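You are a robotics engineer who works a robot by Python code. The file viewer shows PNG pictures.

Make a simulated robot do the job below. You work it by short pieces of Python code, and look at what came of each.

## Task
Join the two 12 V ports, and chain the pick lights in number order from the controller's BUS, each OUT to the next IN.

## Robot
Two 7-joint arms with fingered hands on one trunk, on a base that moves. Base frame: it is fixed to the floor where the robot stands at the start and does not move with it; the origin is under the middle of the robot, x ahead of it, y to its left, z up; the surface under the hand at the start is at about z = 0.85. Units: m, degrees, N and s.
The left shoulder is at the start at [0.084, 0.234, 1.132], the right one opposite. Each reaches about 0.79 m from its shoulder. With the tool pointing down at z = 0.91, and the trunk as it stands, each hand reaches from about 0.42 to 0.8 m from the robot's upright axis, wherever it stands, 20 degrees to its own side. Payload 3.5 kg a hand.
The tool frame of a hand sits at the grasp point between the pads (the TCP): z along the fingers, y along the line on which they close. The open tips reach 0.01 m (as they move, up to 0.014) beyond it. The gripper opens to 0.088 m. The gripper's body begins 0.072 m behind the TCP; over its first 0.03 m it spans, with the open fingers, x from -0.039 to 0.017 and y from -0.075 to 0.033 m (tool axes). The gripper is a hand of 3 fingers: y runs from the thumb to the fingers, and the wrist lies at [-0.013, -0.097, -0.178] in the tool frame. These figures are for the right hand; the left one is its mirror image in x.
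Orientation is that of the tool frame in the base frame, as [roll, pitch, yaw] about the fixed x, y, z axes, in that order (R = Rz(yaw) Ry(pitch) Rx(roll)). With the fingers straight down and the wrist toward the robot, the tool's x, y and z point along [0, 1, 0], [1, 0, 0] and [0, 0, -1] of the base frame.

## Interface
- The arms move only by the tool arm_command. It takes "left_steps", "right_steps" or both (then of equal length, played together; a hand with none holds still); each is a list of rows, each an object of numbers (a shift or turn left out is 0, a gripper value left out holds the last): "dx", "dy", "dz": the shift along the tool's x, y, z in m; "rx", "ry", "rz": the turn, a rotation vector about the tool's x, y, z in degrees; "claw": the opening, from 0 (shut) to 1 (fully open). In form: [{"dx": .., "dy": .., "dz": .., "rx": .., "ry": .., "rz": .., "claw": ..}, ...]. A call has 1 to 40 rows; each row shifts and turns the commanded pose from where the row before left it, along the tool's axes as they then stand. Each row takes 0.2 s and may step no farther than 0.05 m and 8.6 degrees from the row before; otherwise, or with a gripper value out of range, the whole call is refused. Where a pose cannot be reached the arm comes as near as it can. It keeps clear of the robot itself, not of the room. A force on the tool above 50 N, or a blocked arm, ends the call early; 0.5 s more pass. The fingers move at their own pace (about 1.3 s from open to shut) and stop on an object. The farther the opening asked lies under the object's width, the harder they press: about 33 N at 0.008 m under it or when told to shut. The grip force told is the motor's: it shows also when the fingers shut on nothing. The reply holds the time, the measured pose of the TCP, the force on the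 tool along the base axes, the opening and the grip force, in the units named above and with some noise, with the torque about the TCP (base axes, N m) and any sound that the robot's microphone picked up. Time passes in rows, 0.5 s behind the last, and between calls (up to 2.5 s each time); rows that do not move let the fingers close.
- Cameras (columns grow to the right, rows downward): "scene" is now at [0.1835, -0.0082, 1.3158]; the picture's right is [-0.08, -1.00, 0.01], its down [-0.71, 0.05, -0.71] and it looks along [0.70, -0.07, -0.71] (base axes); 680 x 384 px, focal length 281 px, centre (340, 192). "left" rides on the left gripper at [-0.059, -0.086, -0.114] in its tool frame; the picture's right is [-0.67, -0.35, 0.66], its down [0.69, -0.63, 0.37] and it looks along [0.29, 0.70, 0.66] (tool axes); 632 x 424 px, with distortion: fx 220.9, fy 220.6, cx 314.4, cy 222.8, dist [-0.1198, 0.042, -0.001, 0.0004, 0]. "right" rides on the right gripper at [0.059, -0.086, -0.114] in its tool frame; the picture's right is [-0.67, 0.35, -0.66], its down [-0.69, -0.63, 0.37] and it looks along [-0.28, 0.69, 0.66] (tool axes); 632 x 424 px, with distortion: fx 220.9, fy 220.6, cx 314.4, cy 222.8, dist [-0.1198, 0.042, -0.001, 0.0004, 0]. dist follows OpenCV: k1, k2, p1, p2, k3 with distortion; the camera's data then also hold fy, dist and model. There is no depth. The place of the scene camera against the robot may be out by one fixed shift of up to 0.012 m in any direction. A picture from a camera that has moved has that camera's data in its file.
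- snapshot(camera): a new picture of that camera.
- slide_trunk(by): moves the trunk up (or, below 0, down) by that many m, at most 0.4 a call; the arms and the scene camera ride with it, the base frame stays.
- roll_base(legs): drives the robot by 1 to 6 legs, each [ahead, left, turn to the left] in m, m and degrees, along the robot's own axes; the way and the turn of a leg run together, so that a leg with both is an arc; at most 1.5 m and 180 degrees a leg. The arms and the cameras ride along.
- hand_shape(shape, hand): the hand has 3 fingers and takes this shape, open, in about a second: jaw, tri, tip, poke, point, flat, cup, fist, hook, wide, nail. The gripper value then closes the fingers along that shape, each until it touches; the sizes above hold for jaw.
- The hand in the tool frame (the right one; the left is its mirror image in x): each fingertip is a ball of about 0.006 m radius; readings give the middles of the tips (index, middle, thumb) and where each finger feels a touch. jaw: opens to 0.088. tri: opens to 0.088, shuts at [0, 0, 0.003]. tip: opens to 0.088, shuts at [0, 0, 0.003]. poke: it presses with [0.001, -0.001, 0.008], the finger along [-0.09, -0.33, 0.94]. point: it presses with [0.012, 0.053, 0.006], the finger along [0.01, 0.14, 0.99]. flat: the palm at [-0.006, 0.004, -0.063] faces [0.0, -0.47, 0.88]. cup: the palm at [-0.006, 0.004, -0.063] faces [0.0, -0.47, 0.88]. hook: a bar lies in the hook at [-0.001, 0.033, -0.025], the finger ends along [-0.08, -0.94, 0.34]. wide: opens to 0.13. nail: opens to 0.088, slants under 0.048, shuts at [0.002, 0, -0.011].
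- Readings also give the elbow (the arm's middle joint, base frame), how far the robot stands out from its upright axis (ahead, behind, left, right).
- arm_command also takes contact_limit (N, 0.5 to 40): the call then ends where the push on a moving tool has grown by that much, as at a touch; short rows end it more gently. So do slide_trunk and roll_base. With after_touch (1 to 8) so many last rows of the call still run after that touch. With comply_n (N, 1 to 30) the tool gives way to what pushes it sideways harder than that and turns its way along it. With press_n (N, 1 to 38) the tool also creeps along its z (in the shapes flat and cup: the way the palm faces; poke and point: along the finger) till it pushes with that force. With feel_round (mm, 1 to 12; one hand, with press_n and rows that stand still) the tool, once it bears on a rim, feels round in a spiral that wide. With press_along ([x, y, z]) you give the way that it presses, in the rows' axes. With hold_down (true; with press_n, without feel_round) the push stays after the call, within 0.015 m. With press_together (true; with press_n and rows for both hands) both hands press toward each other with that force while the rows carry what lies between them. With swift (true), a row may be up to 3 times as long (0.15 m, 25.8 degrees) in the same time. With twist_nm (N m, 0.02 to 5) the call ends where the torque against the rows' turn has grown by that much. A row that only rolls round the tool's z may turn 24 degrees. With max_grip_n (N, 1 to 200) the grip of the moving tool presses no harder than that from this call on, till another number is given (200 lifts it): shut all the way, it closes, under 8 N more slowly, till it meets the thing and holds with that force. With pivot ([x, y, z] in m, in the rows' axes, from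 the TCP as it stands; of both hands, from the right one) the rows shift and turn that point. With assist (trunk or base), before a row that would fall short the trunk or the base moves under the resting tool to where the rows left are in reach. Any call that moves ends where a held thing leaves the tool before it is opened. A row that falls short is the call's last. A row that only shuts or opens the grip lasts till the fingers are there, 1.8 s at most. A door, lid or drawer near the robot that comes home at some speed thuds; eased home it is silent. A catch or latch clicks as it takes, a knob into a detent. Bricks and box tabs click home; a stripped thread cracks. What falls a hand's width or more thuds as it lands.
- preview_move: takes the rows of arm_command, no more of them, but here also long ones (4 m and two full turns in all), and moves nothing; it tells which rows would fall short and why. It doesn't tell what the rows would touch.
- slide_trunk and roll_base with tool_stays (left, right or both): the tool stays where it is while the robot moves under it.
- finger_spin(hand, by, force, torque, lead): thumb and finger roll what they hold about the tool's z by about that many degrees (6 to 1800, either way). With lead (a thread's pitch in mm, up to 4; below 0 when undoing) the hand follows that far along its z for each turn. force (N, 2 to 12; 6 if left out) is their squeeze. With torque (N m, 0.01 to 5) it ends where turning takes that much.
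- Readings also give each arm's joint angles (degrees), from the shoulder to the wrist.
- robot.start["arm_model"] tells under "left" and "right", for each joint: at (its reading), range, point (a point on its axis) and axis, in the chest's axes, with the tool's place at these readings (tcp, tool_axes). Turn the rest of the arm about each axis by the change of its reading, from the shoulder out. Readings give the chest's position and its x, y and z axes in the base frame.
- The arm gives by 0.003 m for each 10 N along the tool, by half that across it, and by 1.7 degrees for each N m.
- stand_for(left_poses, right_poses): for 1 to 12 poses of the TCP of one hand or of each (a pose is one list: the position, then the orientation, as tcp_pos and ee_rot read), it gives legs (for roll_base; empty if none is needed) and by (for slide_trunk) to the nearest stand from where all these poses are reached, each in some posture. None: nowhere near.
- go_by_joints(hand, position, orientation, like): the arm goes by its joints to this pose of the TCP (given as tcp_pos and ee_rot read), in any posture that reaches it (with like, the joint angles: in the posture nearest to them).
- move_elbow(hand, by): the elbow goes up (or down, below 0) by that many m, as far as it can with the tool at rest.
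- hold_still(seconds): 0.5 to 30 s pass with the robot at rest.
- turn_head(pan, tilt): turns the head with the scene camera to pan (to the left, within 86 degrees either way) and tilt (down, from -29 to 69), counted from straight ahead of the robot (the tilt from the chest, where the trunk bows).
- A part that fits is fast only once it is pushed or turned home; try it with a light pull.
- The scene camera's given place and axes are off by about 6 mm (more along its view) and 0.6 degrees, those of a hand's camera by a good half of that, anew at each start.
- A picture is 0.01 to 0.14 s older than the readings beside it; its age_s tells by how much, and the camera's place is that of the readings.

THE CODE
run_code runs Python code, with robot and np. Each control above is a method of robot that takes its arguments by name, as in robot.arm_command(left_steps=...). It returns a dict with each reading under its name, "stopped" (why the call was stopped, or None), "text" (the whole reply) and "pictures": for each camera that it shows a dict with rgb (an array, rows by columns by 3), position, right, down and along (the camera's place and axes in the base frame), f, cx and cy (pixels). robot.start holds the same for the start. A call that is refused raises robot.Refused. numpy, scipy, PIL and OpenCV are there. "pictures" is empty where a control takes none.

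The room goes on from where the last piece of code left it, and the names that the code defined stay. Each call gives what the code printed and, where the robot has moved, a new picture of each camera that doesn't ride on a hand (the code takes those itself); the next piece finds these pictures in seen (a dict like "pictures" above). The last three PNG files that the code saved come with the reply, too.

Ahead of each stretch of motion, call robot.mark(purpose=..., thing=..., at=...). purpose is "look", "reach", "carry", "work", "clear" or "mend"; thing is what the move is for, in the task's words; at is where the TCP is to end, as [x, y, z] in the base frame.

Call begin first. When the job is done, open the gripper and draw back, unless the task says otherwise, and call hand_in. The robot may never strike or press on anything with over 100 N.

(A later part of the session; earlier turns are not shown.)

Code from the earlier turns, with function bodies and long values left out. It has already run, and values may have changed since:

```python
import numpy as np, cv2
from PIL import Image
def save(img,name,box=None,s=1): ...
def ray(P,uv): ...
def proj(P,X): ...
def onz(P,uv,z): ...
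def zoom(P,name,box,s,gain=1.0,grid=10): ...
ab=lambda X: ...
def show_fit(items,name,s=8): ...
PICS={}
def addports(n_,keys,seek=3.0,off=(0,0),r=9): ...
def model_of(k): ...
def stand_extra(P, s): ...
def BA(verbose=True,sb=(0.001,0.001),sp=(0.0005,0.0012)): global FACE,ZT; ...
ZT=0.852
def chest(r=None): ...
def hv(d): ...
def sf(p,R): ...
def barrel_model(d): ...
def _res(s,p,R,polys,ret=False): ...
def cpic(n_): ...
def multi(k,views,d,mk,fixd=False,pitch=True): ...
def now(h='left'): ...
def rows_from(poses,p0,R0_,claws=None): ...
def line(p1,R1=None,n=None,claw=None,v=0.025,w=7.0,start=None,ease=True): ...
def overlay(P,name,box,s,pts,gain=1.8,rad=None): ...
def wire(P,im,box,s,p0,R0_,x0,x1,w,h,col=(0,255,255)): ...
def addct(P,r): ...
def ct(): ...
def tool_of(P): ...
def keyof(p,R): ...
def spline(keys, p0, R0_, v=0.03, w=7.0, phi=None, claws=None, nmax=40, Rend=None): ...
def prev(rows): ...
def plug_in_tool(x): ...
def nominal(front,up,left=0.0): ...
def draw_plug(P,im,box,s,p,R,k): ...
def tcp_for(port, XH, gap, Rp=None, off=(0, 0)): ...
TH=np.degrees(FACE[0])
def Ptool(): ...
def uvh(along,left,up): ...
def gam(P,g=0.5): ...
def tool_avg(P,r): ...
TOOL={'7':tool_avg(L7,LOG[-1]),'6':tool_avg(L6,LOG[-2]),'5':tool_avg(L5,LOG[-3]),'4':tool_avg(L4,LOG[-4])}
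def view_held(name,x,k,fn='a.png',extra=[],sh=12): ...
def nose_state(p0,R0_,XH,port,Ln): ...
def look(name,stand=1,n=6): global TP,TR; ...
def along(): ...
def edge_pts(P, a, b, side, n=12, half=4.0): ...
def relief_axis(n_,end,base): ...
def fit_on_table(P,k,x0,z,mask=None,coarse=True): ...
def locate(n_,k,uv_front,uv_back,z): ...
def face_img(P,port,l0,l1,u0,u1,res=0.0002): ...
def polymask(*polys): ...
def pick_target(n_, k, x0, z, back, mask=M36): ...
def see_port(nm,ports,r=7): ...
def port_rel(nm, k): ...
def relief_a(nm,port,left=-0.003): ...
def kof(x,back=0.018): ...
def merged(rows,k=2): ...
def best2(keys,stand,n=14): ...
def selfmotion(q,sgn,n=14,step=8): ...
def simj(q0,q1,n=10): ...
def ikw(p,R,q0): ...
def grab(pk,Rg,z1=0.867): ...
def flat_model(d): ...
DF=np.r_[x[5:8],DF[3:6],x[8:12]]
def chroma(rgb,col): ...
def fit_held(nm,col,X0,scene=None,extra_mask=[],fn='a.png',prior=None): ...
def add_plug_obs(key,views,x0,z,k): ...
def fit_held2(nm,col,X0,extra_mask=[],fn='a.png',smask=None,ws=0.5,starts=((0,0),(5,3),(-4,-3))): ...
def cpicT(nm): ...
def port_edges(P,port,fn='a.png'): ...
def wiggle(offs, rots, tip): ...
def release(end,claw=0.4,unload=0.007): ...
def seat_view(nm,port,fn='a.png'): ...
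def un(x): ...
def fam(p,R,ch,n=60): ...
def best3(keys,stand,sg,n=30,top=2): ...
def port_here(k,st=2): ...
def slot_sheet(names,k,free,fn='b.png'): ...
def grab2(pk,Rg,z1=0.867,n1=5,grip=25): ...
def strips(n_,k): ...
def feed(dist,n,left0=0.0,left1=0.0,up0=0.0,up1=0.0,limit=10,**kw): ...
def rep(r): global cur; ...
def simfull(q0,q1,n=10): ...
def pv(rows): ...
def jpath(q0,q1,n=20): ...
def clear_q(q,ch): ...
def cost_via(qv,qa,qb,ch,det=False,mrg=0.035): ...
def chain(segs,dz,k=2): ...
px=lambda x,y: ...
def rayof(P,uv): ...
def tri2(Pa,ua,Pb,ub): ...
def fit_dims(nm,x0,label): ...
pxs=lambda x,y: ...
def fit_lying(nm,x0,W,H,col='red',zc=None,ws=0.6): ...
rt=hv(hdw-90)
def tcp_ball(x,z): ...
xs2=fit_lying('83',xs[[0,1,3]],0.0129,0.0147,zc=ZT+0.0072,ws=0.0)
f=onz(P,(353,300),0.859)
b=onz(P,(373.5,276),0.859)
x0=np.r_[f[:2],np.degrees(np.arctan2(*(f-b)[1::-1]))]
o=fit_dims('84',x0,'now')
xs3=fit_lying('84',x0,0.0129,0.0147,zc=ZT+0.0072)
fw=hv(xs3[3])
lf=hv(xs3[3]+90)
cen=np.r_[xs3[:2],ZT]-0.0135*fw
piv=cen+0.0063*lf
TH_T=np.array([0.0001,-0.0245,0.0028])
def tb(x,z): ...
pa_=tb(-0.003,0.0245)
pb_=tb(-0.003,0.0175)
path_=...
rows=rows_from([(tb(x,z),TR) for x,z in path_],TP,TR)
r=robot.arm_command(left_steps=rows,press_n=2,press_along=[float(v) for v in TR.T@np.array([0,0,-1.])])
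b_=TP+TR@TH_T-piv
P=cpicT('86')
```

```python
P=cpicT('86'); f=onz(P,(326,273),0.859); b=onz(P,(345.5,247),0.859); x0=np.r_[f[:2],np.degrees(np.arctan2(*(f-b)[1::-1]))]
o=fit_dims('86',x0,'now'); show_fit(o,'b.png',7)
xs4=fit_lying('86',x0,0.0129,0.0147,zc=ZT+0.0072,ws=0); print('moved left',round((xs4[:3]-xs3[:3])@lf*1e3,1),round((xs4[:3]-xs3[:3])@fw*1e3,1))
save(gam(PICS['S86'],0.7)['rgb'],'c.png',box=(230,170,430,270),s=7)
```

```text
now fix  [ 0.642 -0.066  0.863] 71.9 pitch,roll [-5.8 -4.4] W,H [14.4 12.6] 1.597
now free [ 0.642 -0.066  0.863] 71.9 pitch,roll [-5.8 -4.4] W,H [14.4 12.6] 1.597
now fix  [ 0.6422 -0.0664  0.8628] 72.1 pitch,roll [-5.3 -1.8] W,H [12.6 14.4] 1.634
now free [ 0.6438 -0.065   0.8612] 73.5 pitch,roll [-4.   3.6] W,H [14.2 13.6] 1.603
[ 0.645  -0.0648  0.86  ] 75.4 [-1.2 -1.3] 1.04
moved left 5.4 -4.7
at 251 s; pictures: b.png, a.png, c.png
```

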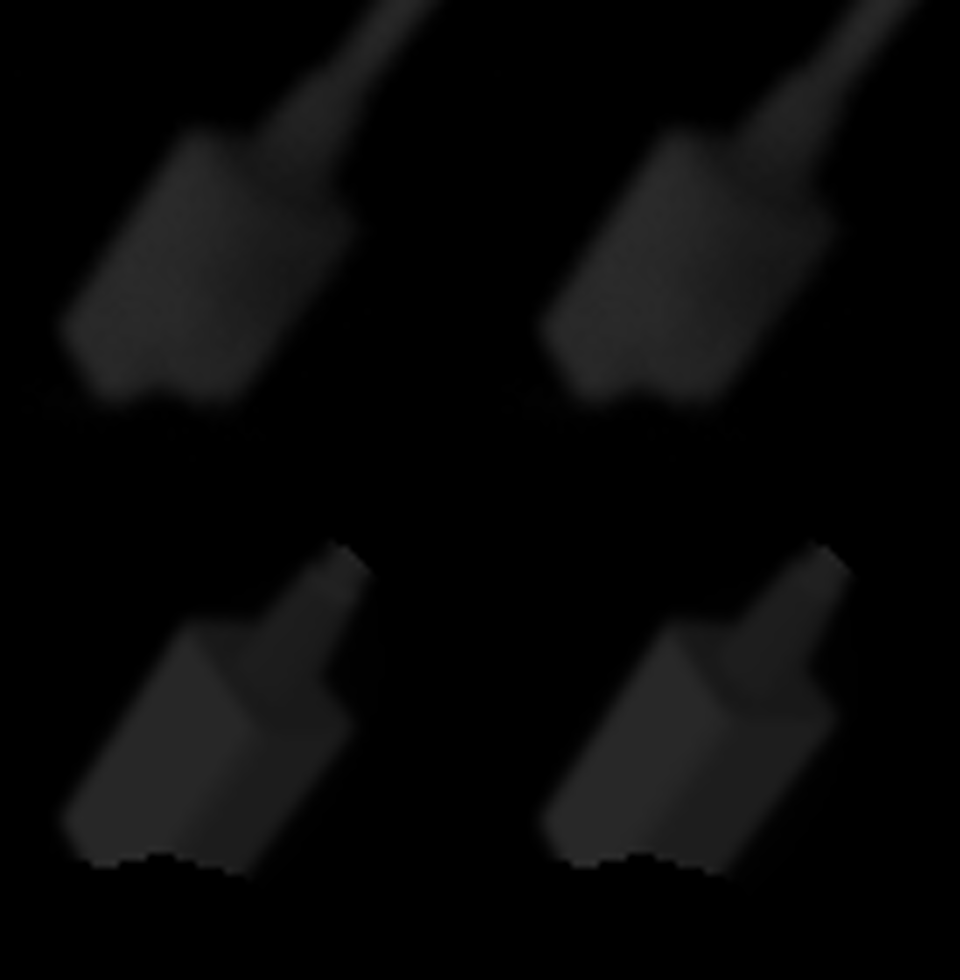

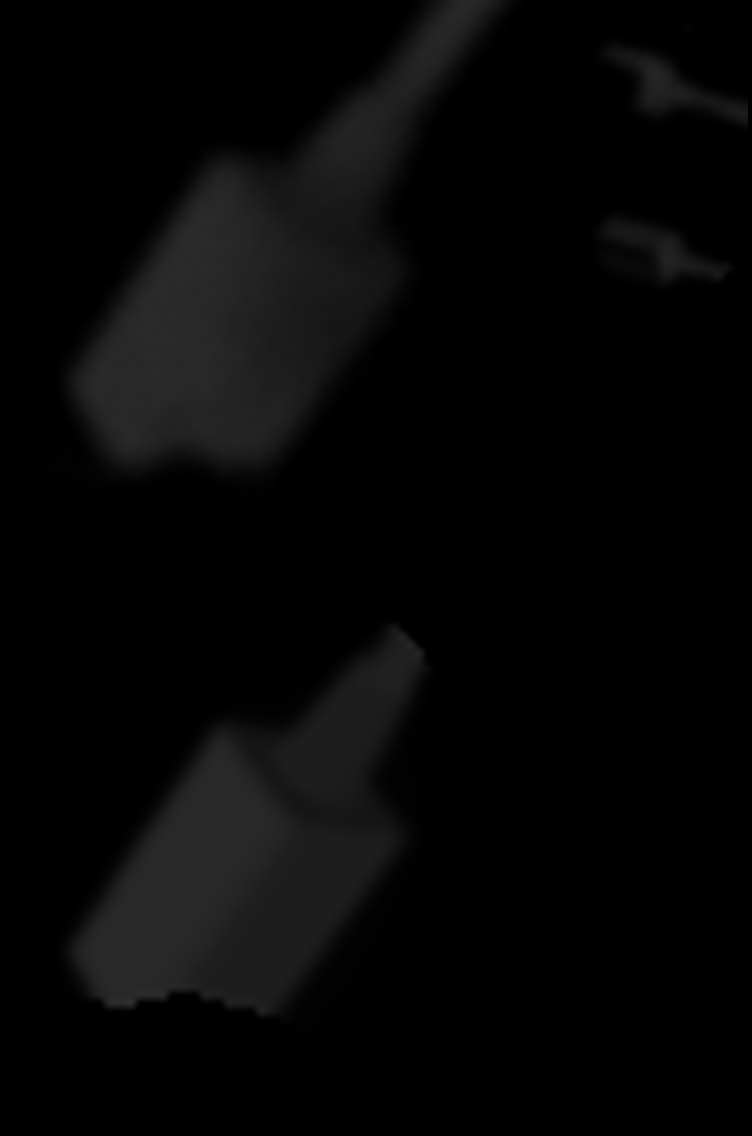

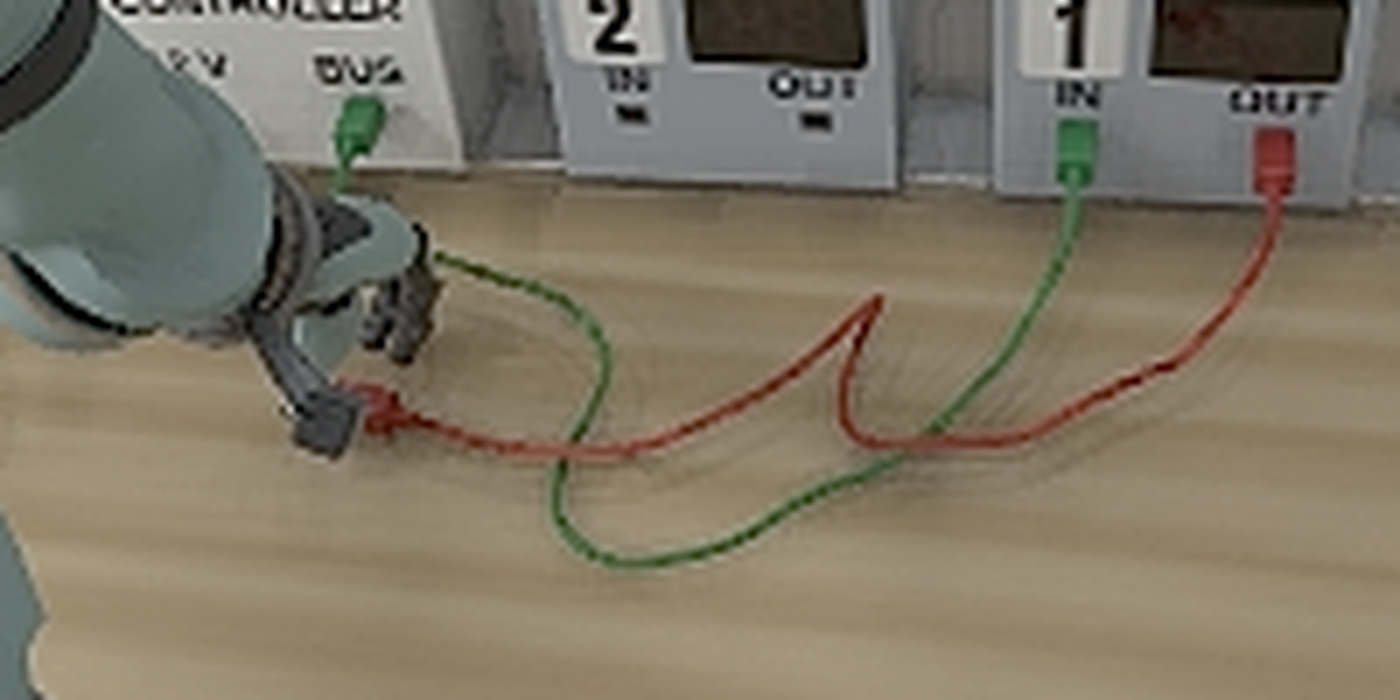

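```python
import inspect
P,S=look('87',stand=2,n=10)
save(gam(P['rgb']) if False else P['rgb'],'a.png',s=2)
u=proj(cpicT('87'),np.r_[xs4[:3]]); print(u)
u=np.ravel(u)
zoom(P,'b.png',(u[0]-70,u[1]-55,u[0]+60,u[1]+55),8,1.2)
us=np.ravel(proj(cpic('S87'),np.r_[xs4[:3]])); print(us)
zoom(S,'c.png',(us[0]-50,us[1]-40,us[0]+90,us[1]+50),8,1.2)
```

```text
tool [0.6477 0.0661 0.8683] [179.88 -12.23  83.99] panel [ 0.6466 -0.0757  0.8683 71.4855]
[327.29018941 273.61571303]
[277.38926802 227.05008272]
at 251 s; pictures: a.png, b.png, c.png
```

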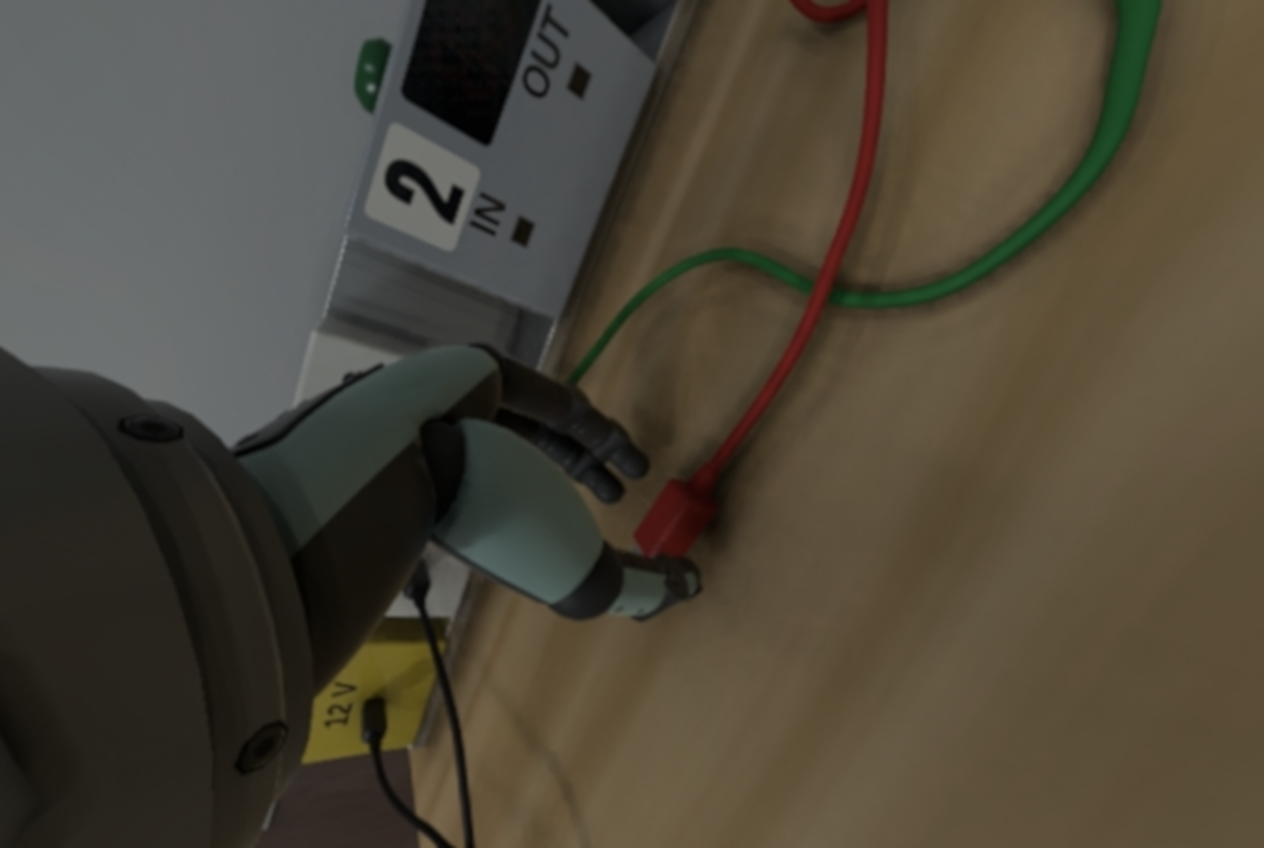

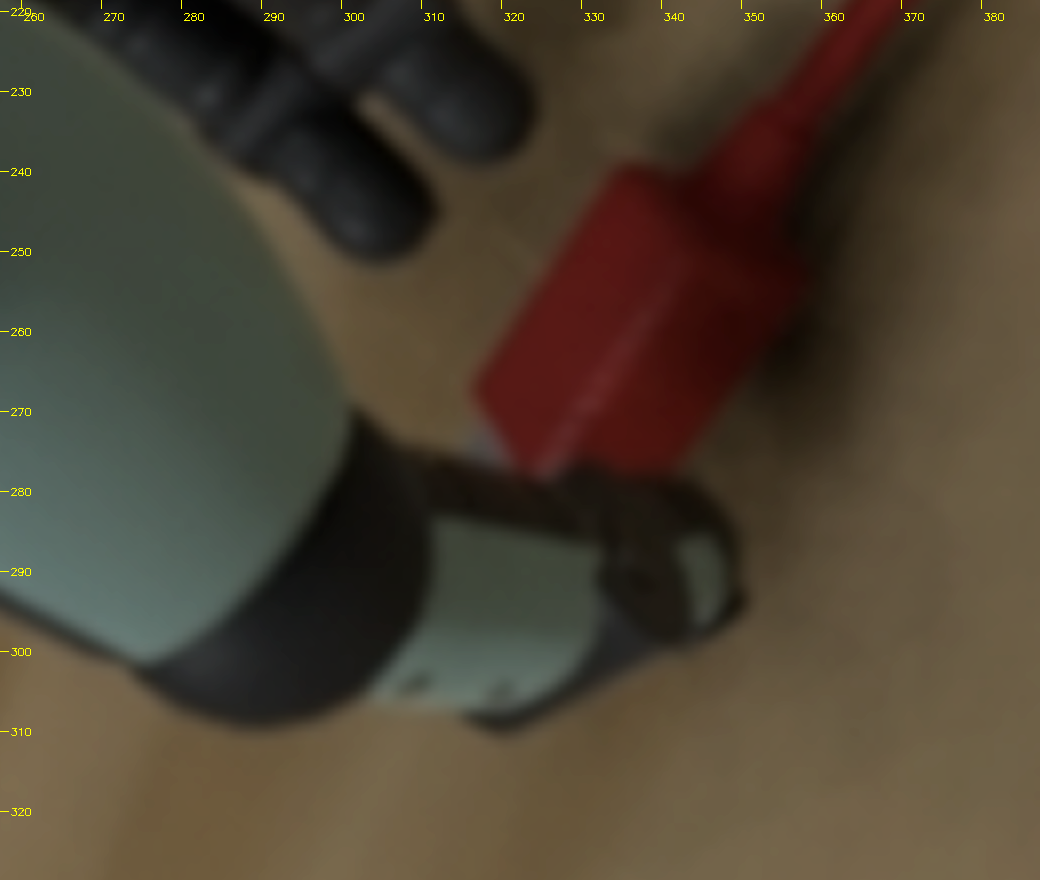

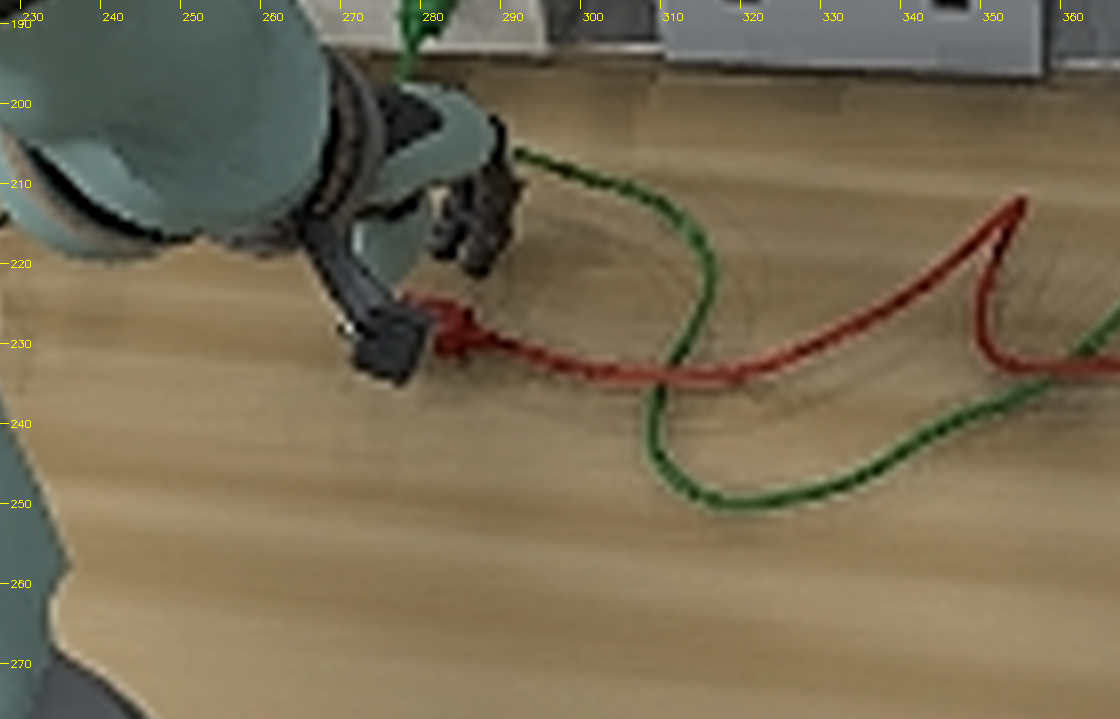

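```python
print(DF)
Pc=cpicT('87')
im=zoom(P,None,(308,228,368,288),16,1.0,grid=5)
g=np.clip((im/255.)**0.6*1.3*255,0,255).astype(np.uint8)
Image.fromarray(g).save('a.png')
ch=chroma(P['rgb'],'red'); Q=dict(P); Q['rgb']=np.repeat(np.clip(ch/np.percentile(ch[240:275,320:350],90)*230,0,255)[...,None],3,2).astype(np.uint8)
zoom(Q,'b.png',(308,228,368,288),16,1.0,grid=5)
```

```text
[0.0261002  0.01438102 0.01259784 0.0113     0.012      0.008      0.01120021 0.00388652 0.00249618 0.00102511]
at 251 s; pictures: a.png, b.png
```

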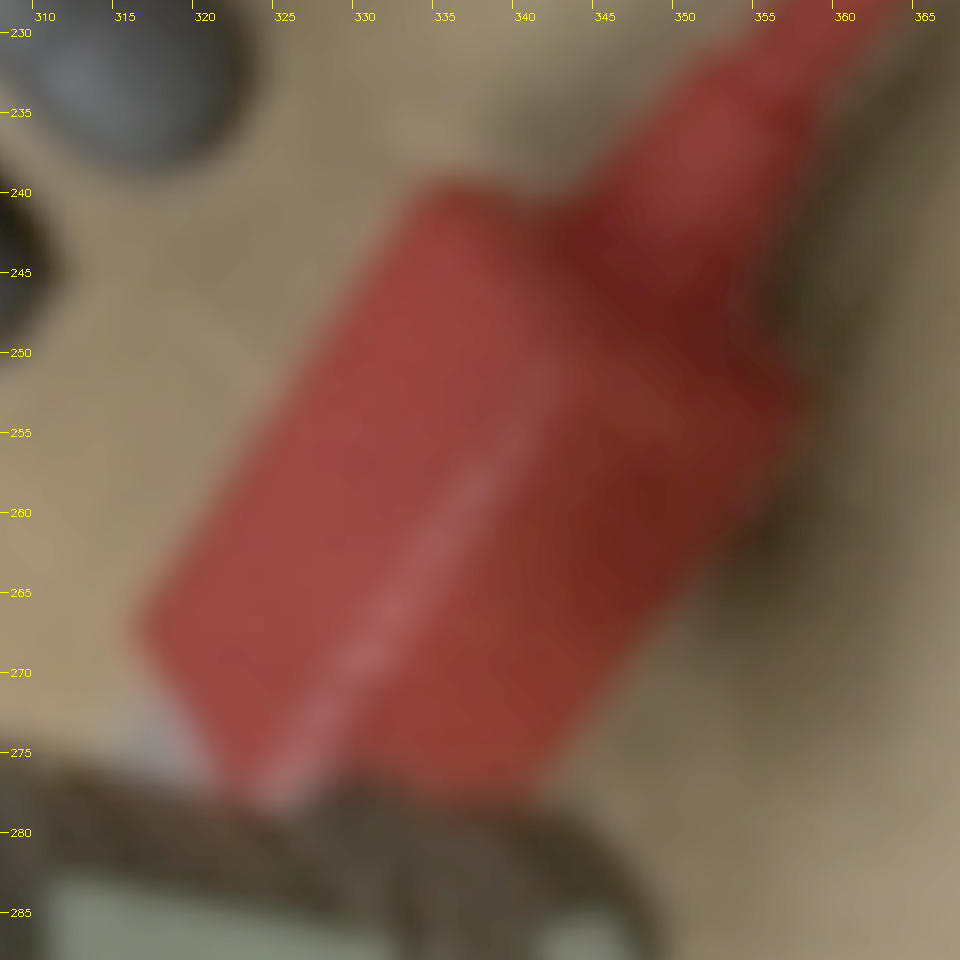

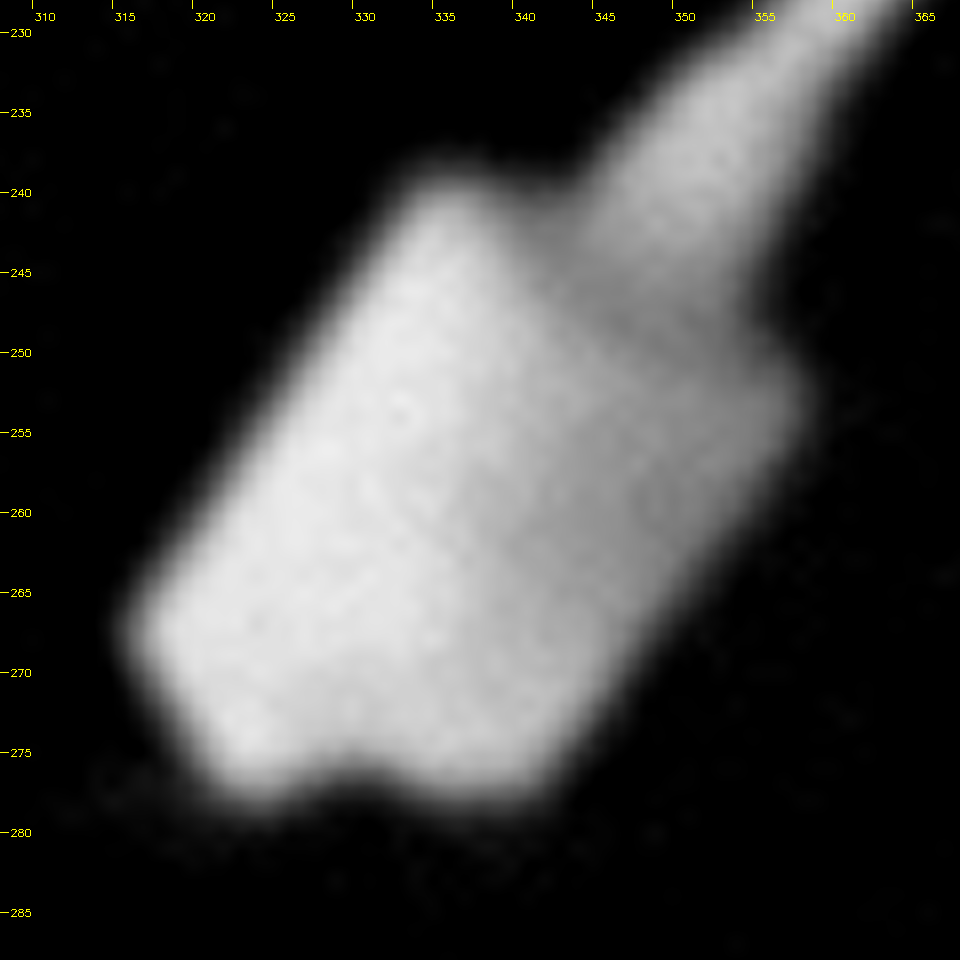

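```python
Pc=cpicT('87')
def edge_plane(P,u1,u2):
    v1,v2=ray(P,np.array(u1,float)),ray(P,np.array(u2,float)); n=np.cross(v1,v2); return n/np.linalg.norm(n)
E=dict(far=((331.5,242.0),(317.2,264.0)),hi=((341.5,253),(325.8,276.5)),bot=((357.3,256.5),(343,275)))
hd=hv(87.5); lf=hv(177.5); C=Pc['position']
ang={}
for k_,(u1,u2) in E.items():
    v=ray(Pc,(np.array(u1)+np.array(u2))/2); ang[k_]=np.arctan2(-v[2],-(v@lf)); n=edge_plane(Pc,u1,u2); d=np.cross(n,[0,0,1]); print(k_,np.degrees(ang[k_]).round(2),'dir',np.degrees(np.arctan2(d[1],d[0])).round(1))
hc=C[2]-ZT; print('cam height',hc)
for lift in (0,0.001,0.002):
    c=0.0004
    yb=(hc-lift-c)/np.tan(ang['bot'])-c
    H=hc-lift-(yb+c)*np.tan(ang['hi'])+c
    W=(hc-lift-H+c)/np.tan(ang['far'])+c-yb
    print(lift,'H',H,'W',W)
# render both hypotheses
outs=fit_dims('87',xs4,'now')
show_fit(outs,'a.png',9)
```

```text
far 46.12 dir -90.4
hi 50.26 dir -89.4
bot 54.14 dir -92.3
cam height 0.11390655704622943
0 H 0.015619554196699486 W 0.013654338125521553
0.001 H 0.015488992979952642 W 0.013541090587581642
0.002 H 0.015358431763205825 W 0.01342784304964173
now fix  [ 0.6485 -0.0667  0.8581] -20.3 pitch,roll [-3.1 32.7] W,H [14.4 12.6] 1.553
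now free [ 0.6417 -0.0779  0.8627] -67.8 pitch,roll [-7.2 24.6] W,H [13.2 16.3] 1.111
now fix  [ 0.648  -0.0696  0.8615] -18.5 pitch,roll [-5.8 27.6] W,H [12.6 14.4] 1.499
now free [ 0.6475 -0.0693  0.8602] -25.5 pitch,roll [-5.  31.1] W,H [12.6 20.4] 1.471
at 251 s; pictures: a.png
```

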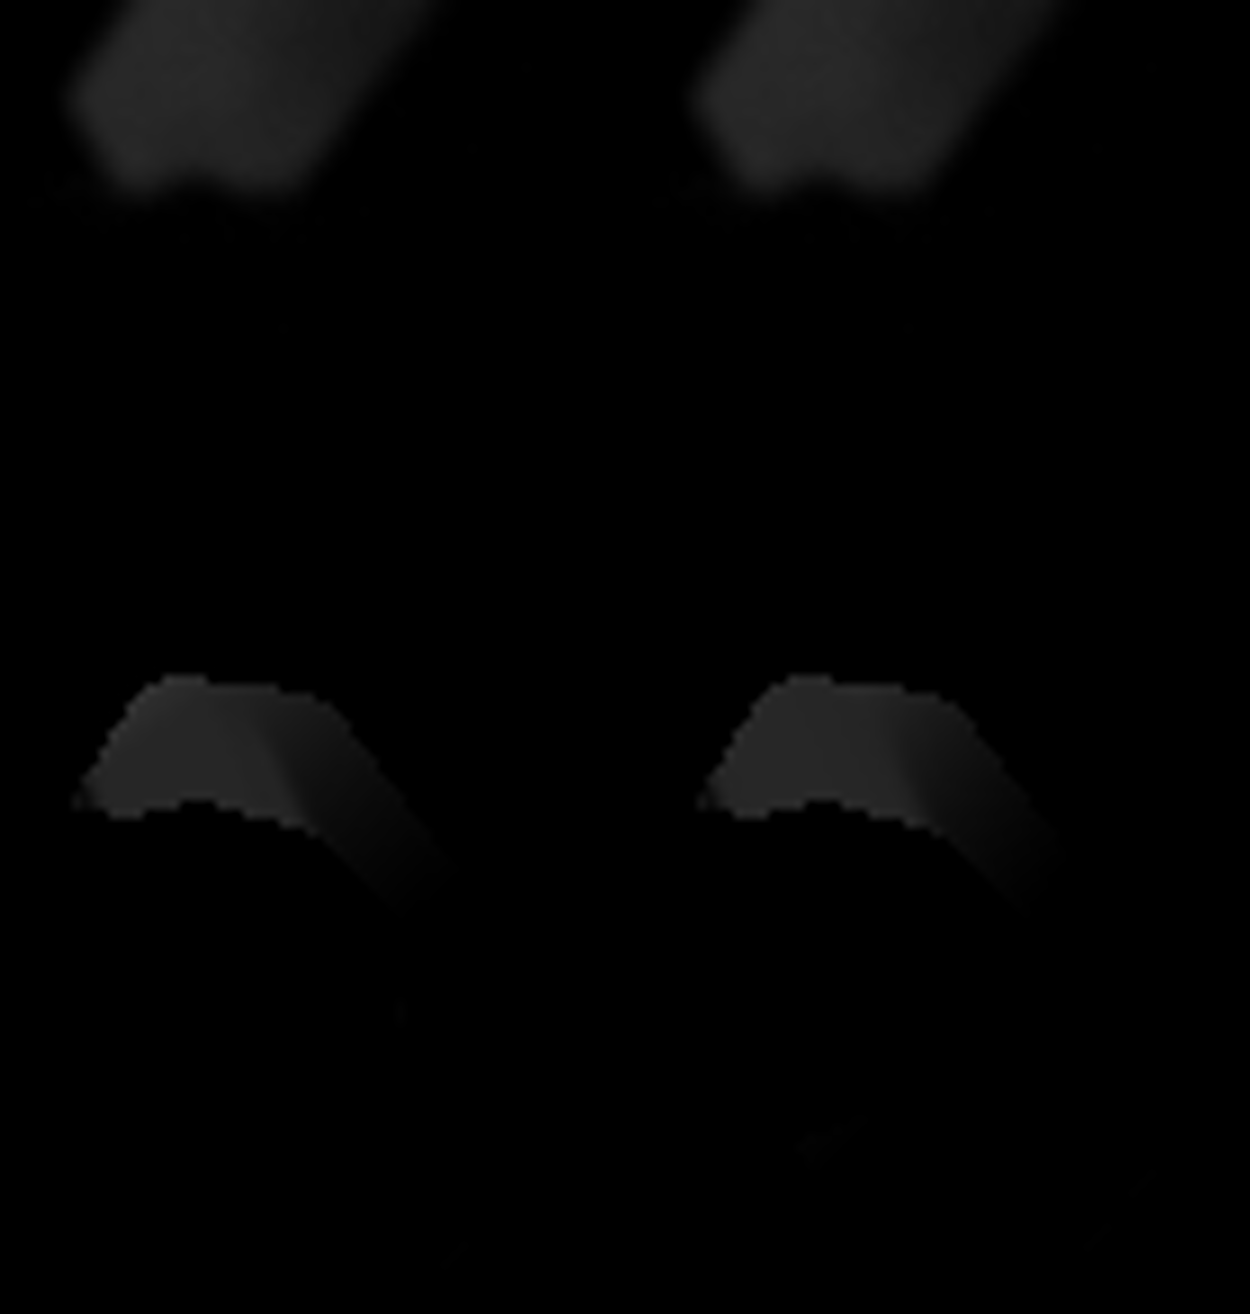

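```python
print([(k_,keyof(*TOOL[k_]).round(3).tolist()) for k_ in list(TOOL)[-22:]])
names=[k_ for k_ in list(TOOL)[-16:]]
ims=[]
for nm in names:
    Q=PICS['L'+nm]; im=zoom(Q,None,(295,215,385,305),3.5,1.0,grid=0); im=np.clip((im/255.)**0.6*1.3*255,0,255).astype(np.uint8); cv2.putText(im,nm,(5,20),0,0.7,(255,255,0),2); ims.append(im)
Image.fromarray(np.vstack([np.hstack(ims[i:i+4]) for i in range(0,16,4)])).save('a.png')
```

```text
[('66', [0.644, -0.218, 0.966, 33.026]), ('67', [0.731, -0.433, 0.905, -2.097]), ('68', [0.751, -0.432, 0.906, -2.09]), ('69', [0.753, -0.432, 0.906, -2.059]), ('70', [0.759, -0.433, 0.908, -2.045]), ('71', [0.768, -0.432, 0.907, -2.136]), ('72', [0.715, -0.422, 0.962, -2.772]), ('73', [0.536, -0.004, 0.926, 99.728]), ('74', [0.507, 0.02, 0.888, 113.506]), ('75', [0.507, 0.019, 0.862, 111.12]), ('76', [0.73, -0.161, 0.905, 0.673]), ('77', [0.73, -0.161, 0.905, 0.705]), ('78', [0.748, -0.161, 0.905, -14.56]), ('79', [0.635, -0.076, 0.876, 7.767]), ('80', [0.636, -0.076, 0.862, 7.8]), ('81', [0.636, -0.076, 0.862, 7.8]), ('82', [0.639, -0.065, 0.891, 59.795]), ('83', [0.645, -0.074, 0.864, 71.458]), ('84', [0.67, -0.083, 0.885, 71.459]), ('85', [0.666, -0.082, 0.875, 71.442]), ('86', [0.647, -0.076, 0.868, 71.486]), ('87', [0.647, -0.076, 0.868, 71.486])]
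at 251 s; pictures: a.png
```

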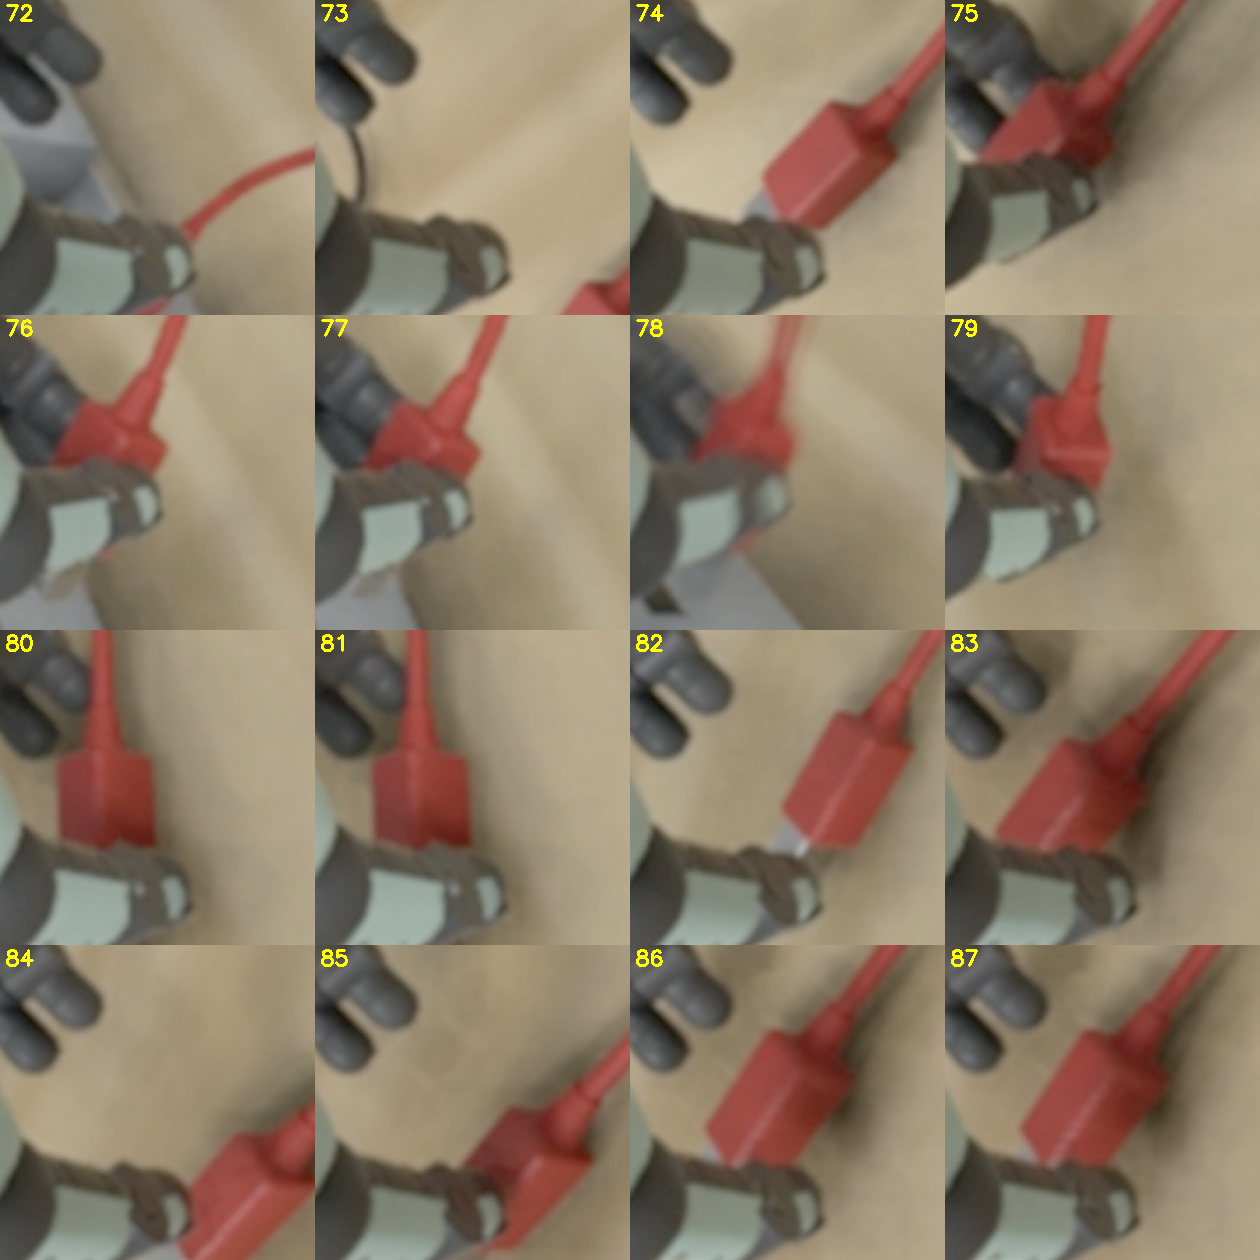

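```python
ims=[]
for nm in ['72','74','77','81','82','84','85','87']:
    Q=PICS['S'+nm]; im=zoom(Q,None,(235,160,445,275),3,1.1,grid=0); cv2.putText(im,nm,(5,20),0,0.7,(255,255,0),2); ims.append(im)
Image.fromarray(np.vstack([np.hstack(ims[i:i+2]) for i in range(0,8,2)])).save('a.png')
ims=[]
for nm in ['82','83','84','85','86']:
    Q=PICS['L'+nm]; im=zoom(Q,None,(300,0,632,330),1.3,1.2,grid=0); cv2.putText(im,nm,(5,20),0,0.7,(255,255,0),2); ims.append(im)
ims.append(ims[-1]*0)
Image.fromarray(np.vstack([np.hstack(ims[i:i+3]) for i in range(0,6,3)])).save('b.png')
print(r['text'][:1500])
```

```text
time_s: 251.2
left_tcp_pos: [0.6479, 0.0661, 0.8683]
left_ee_rot: [179.9, -12.2, 84.0]
left_wrist_force: [-0.1, 0.0, 1.0]
left_ft_torque: [0.03, -0.03, -0.04]
left_opening: 0.0351
left_finger_force: 0.0
left_shape: jaw
left_fingertips: [[-0.0049, 0.0227, 0.0034], [0.0087, 0.0231, 0.0026], [-0.0001, -0.0247, 0.0038]]
left_joint angles: [-25.2, 119.1, -43.2, 106.2, 151.1, 26.5, -37.7]
left_elbow: [0.442, 0.0418, 1.3161]
right_tcp_pos: [0.379, -0.7443, 1.2433]
right_ee_rot: [-179.8, 0.0, 55.1]
right_wrist_force: [0.2, -0.1, -0.7]
right_ft_torque: [-0.01, 0.02, -0.02]
right_opening: 0.0878
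right_finger_force: 0.1
right_shape: jaw
right_fingertips: [[0.0055, 0.0485, 0.0019], [-0.0089, 0.0498, 0.0025], [0.0002, -0.0495, 0.0012]]
right_joint angles: [116.5, 72.6, -76.2, 111.7, -122.1, 99.8, -144.4]
right_elbow: [0.0399, -0.8268, 1.3689]
left joints allow a turn about the tool's z of: [10.0, -20.0]
trunk travel left (down, up): [-0.277, 0.178]
robot x, y, heading: [0.0868, -0.339, -35.1]
stands out: [0.535, 0.258, 0.692, 0.49]
chest position: [0.0842, -0.3387, 1.201]
chest axes: [[0.8161, -0.5714, -0.0866], [0.5735, 0.8192, -0.0012], [0.0716, -0.0487, 0.9962]]
head pan, tilt: [56.0, 36.0]
at 251 s; pictures: a.png, b.png
```

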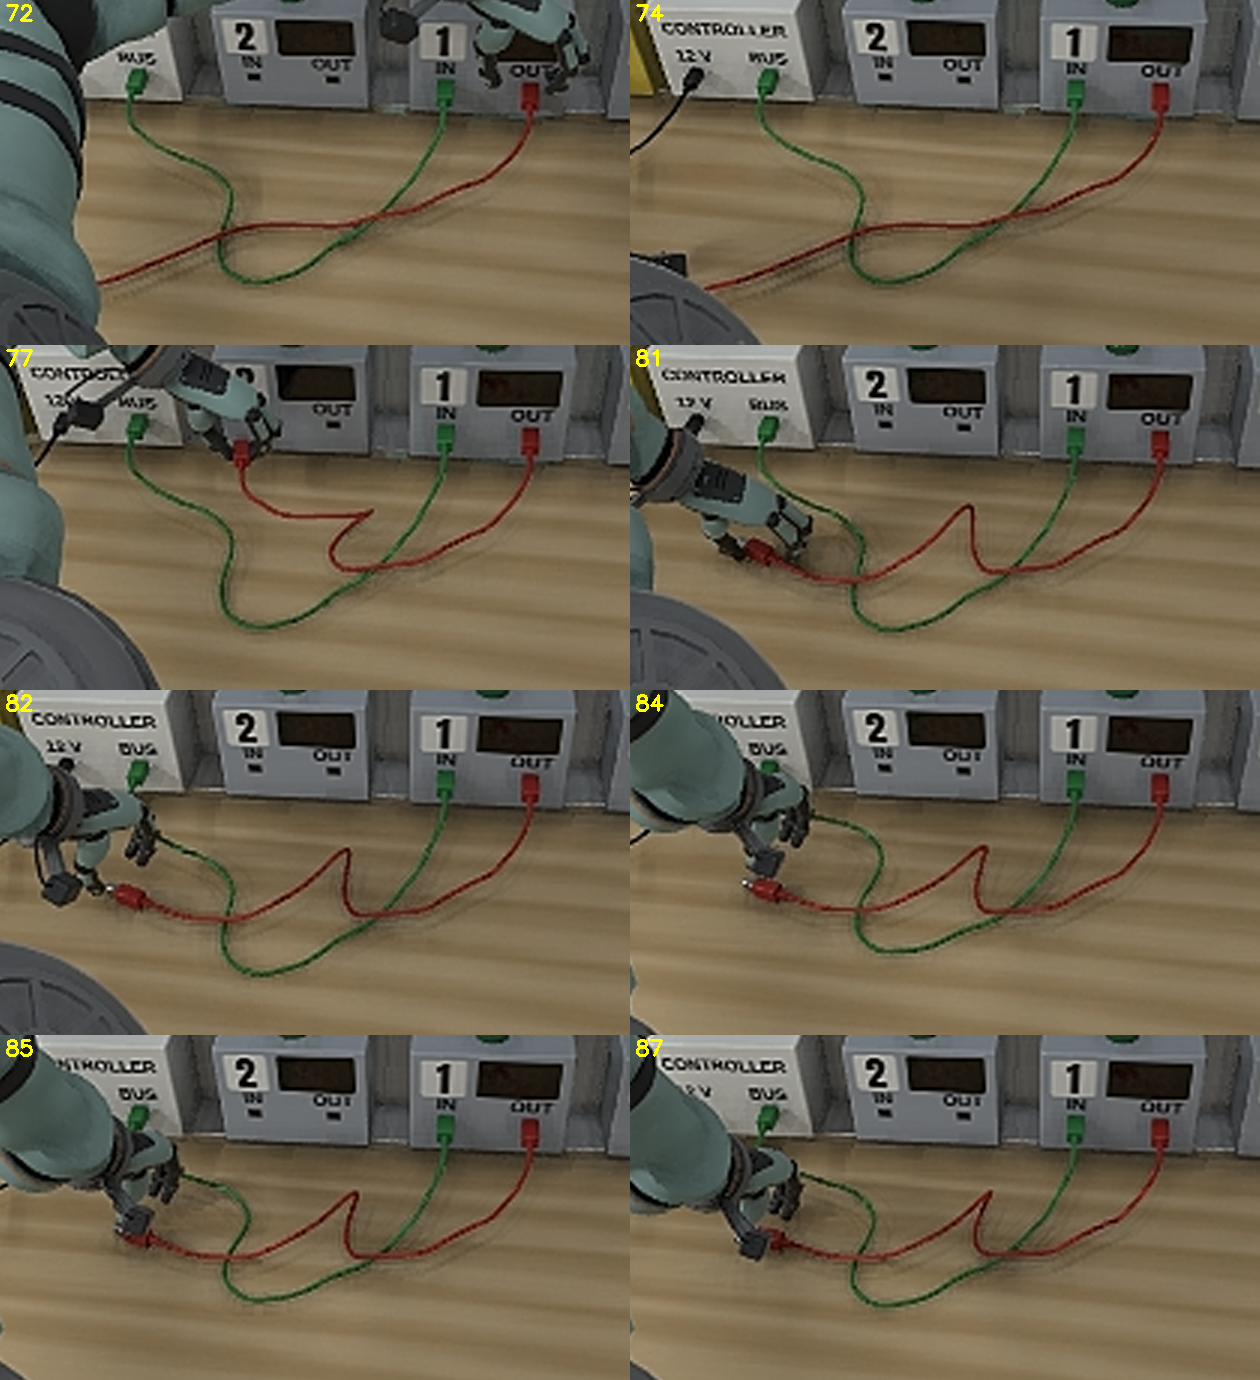

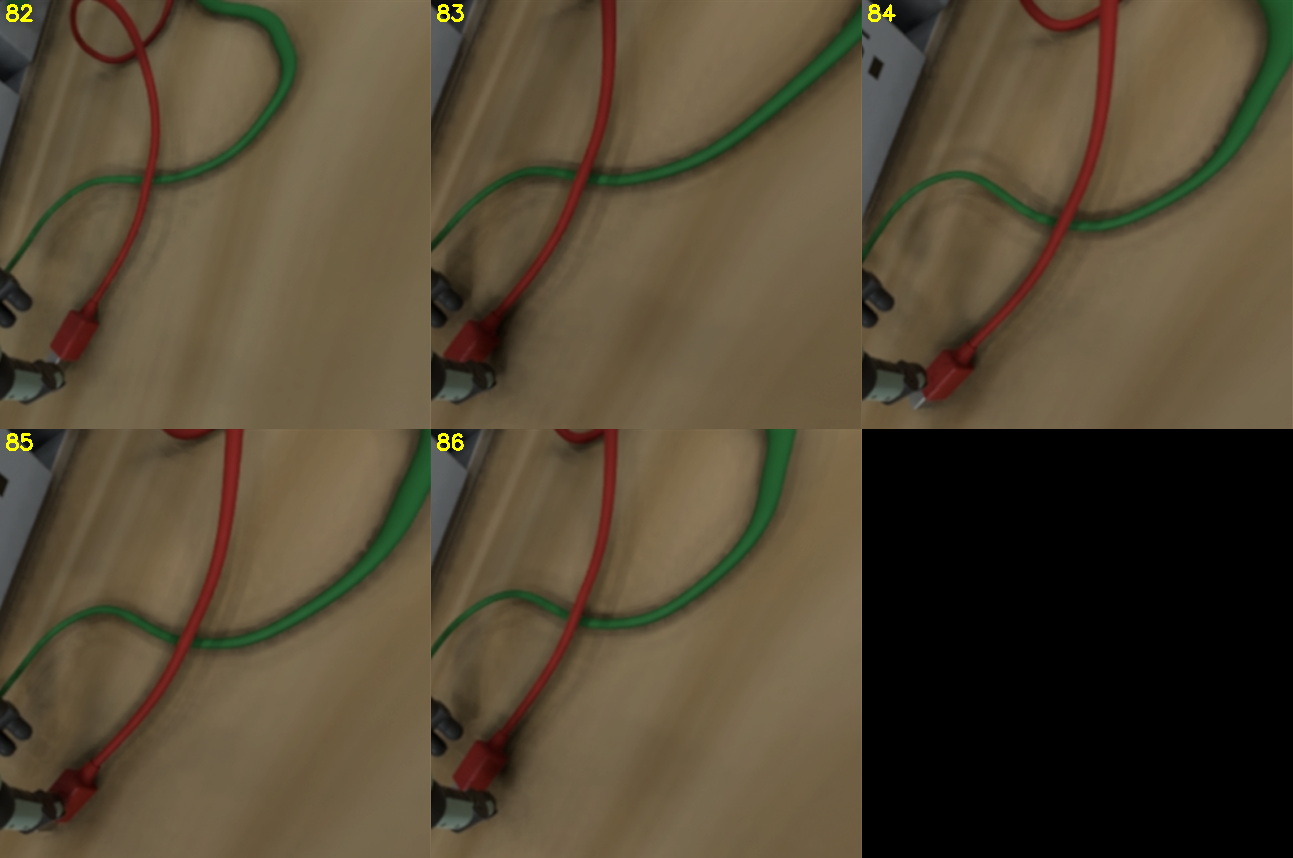

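```python
x0=np.array([xs4[0],xs4[1],xs4[3]])
xs5=fit_lying('87',x0,0.0126,0.0144)
print(xs5)
for nm in ['xs','xs1','xs2','xs3','xs4']:
    if nm in globals(): v=globals()[nm]; print(nm,ab(np.r_[v[:3]]),round(v[3]-TH,1))
def thumb_rel(x,p,R,t=np.array([0,-0.0247,0.0038])):
    c=p+R@t; d=c-np.r_[x[:2],ZT]; return np.array([d@hv(x[3]),d@hv(x[3]+90),d[2]])*1000
print('now',thumb_rel(xs5,*TOOL['87']))
if 'xs3' in globals(): print('85',thumb_rel(xs3,*TOOL['85']))
ims=[]
for nm in ['85','87']:
    Pc=cpicT(nm); p,R=TOOL[nm]; c=p+R@np.array([0,-0.0247,0.0038]); box=(305,235,385,315); im=zoom(Pc,None,box,8,1.0,grid=10); im=np.ascontiguousarray(np.clip((im/255.)**0.6*1.3*255,0,255).astype(np.uint8))
    v=c-Pc['position']; v/=np.linalg.norm(v); e1=np.cross(v,[0,0,1]); e1/=np.linalg.norm(e1); e2=np.cross(v,e1)
    for t in np.linspace(0,2*np.pi,40):
        u=proj(Pc,c+0.006*(np.cos(t)*e1+np.sin(t)*e2)); cv2.circle(im,(int((u[0]-box[0])*8),int((u[1]-box[1])*8)),1,(0,255,255),-1)
    ims.append(im)
Image.fromarray(np.hstack(ims)).save('b.png')
```

```text
[ 0.6447 -0.0651  0.8605] 74.8 [-1.4 -1.7] 1.18
[ 0.64346342  0.07603983  0.86047178 87.35125563 -1.38213498 -1.70063024]
xs [ 0.642  -0.0573  0.8602] 71.0
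xs2 [ 0.6445 -0.058   0.8596] 69.9
xs3 [ 0.6515 -0.0619  0.8594] 73.3
xs4 [ 0.645  -0.0648  0.86  ] 75.4
now [-7.46163291 19.93948965 12.60123645]
85 [-13.14012418   4.71698928  19.11526498]
at 251 s; pictures: a.png, b.png
```

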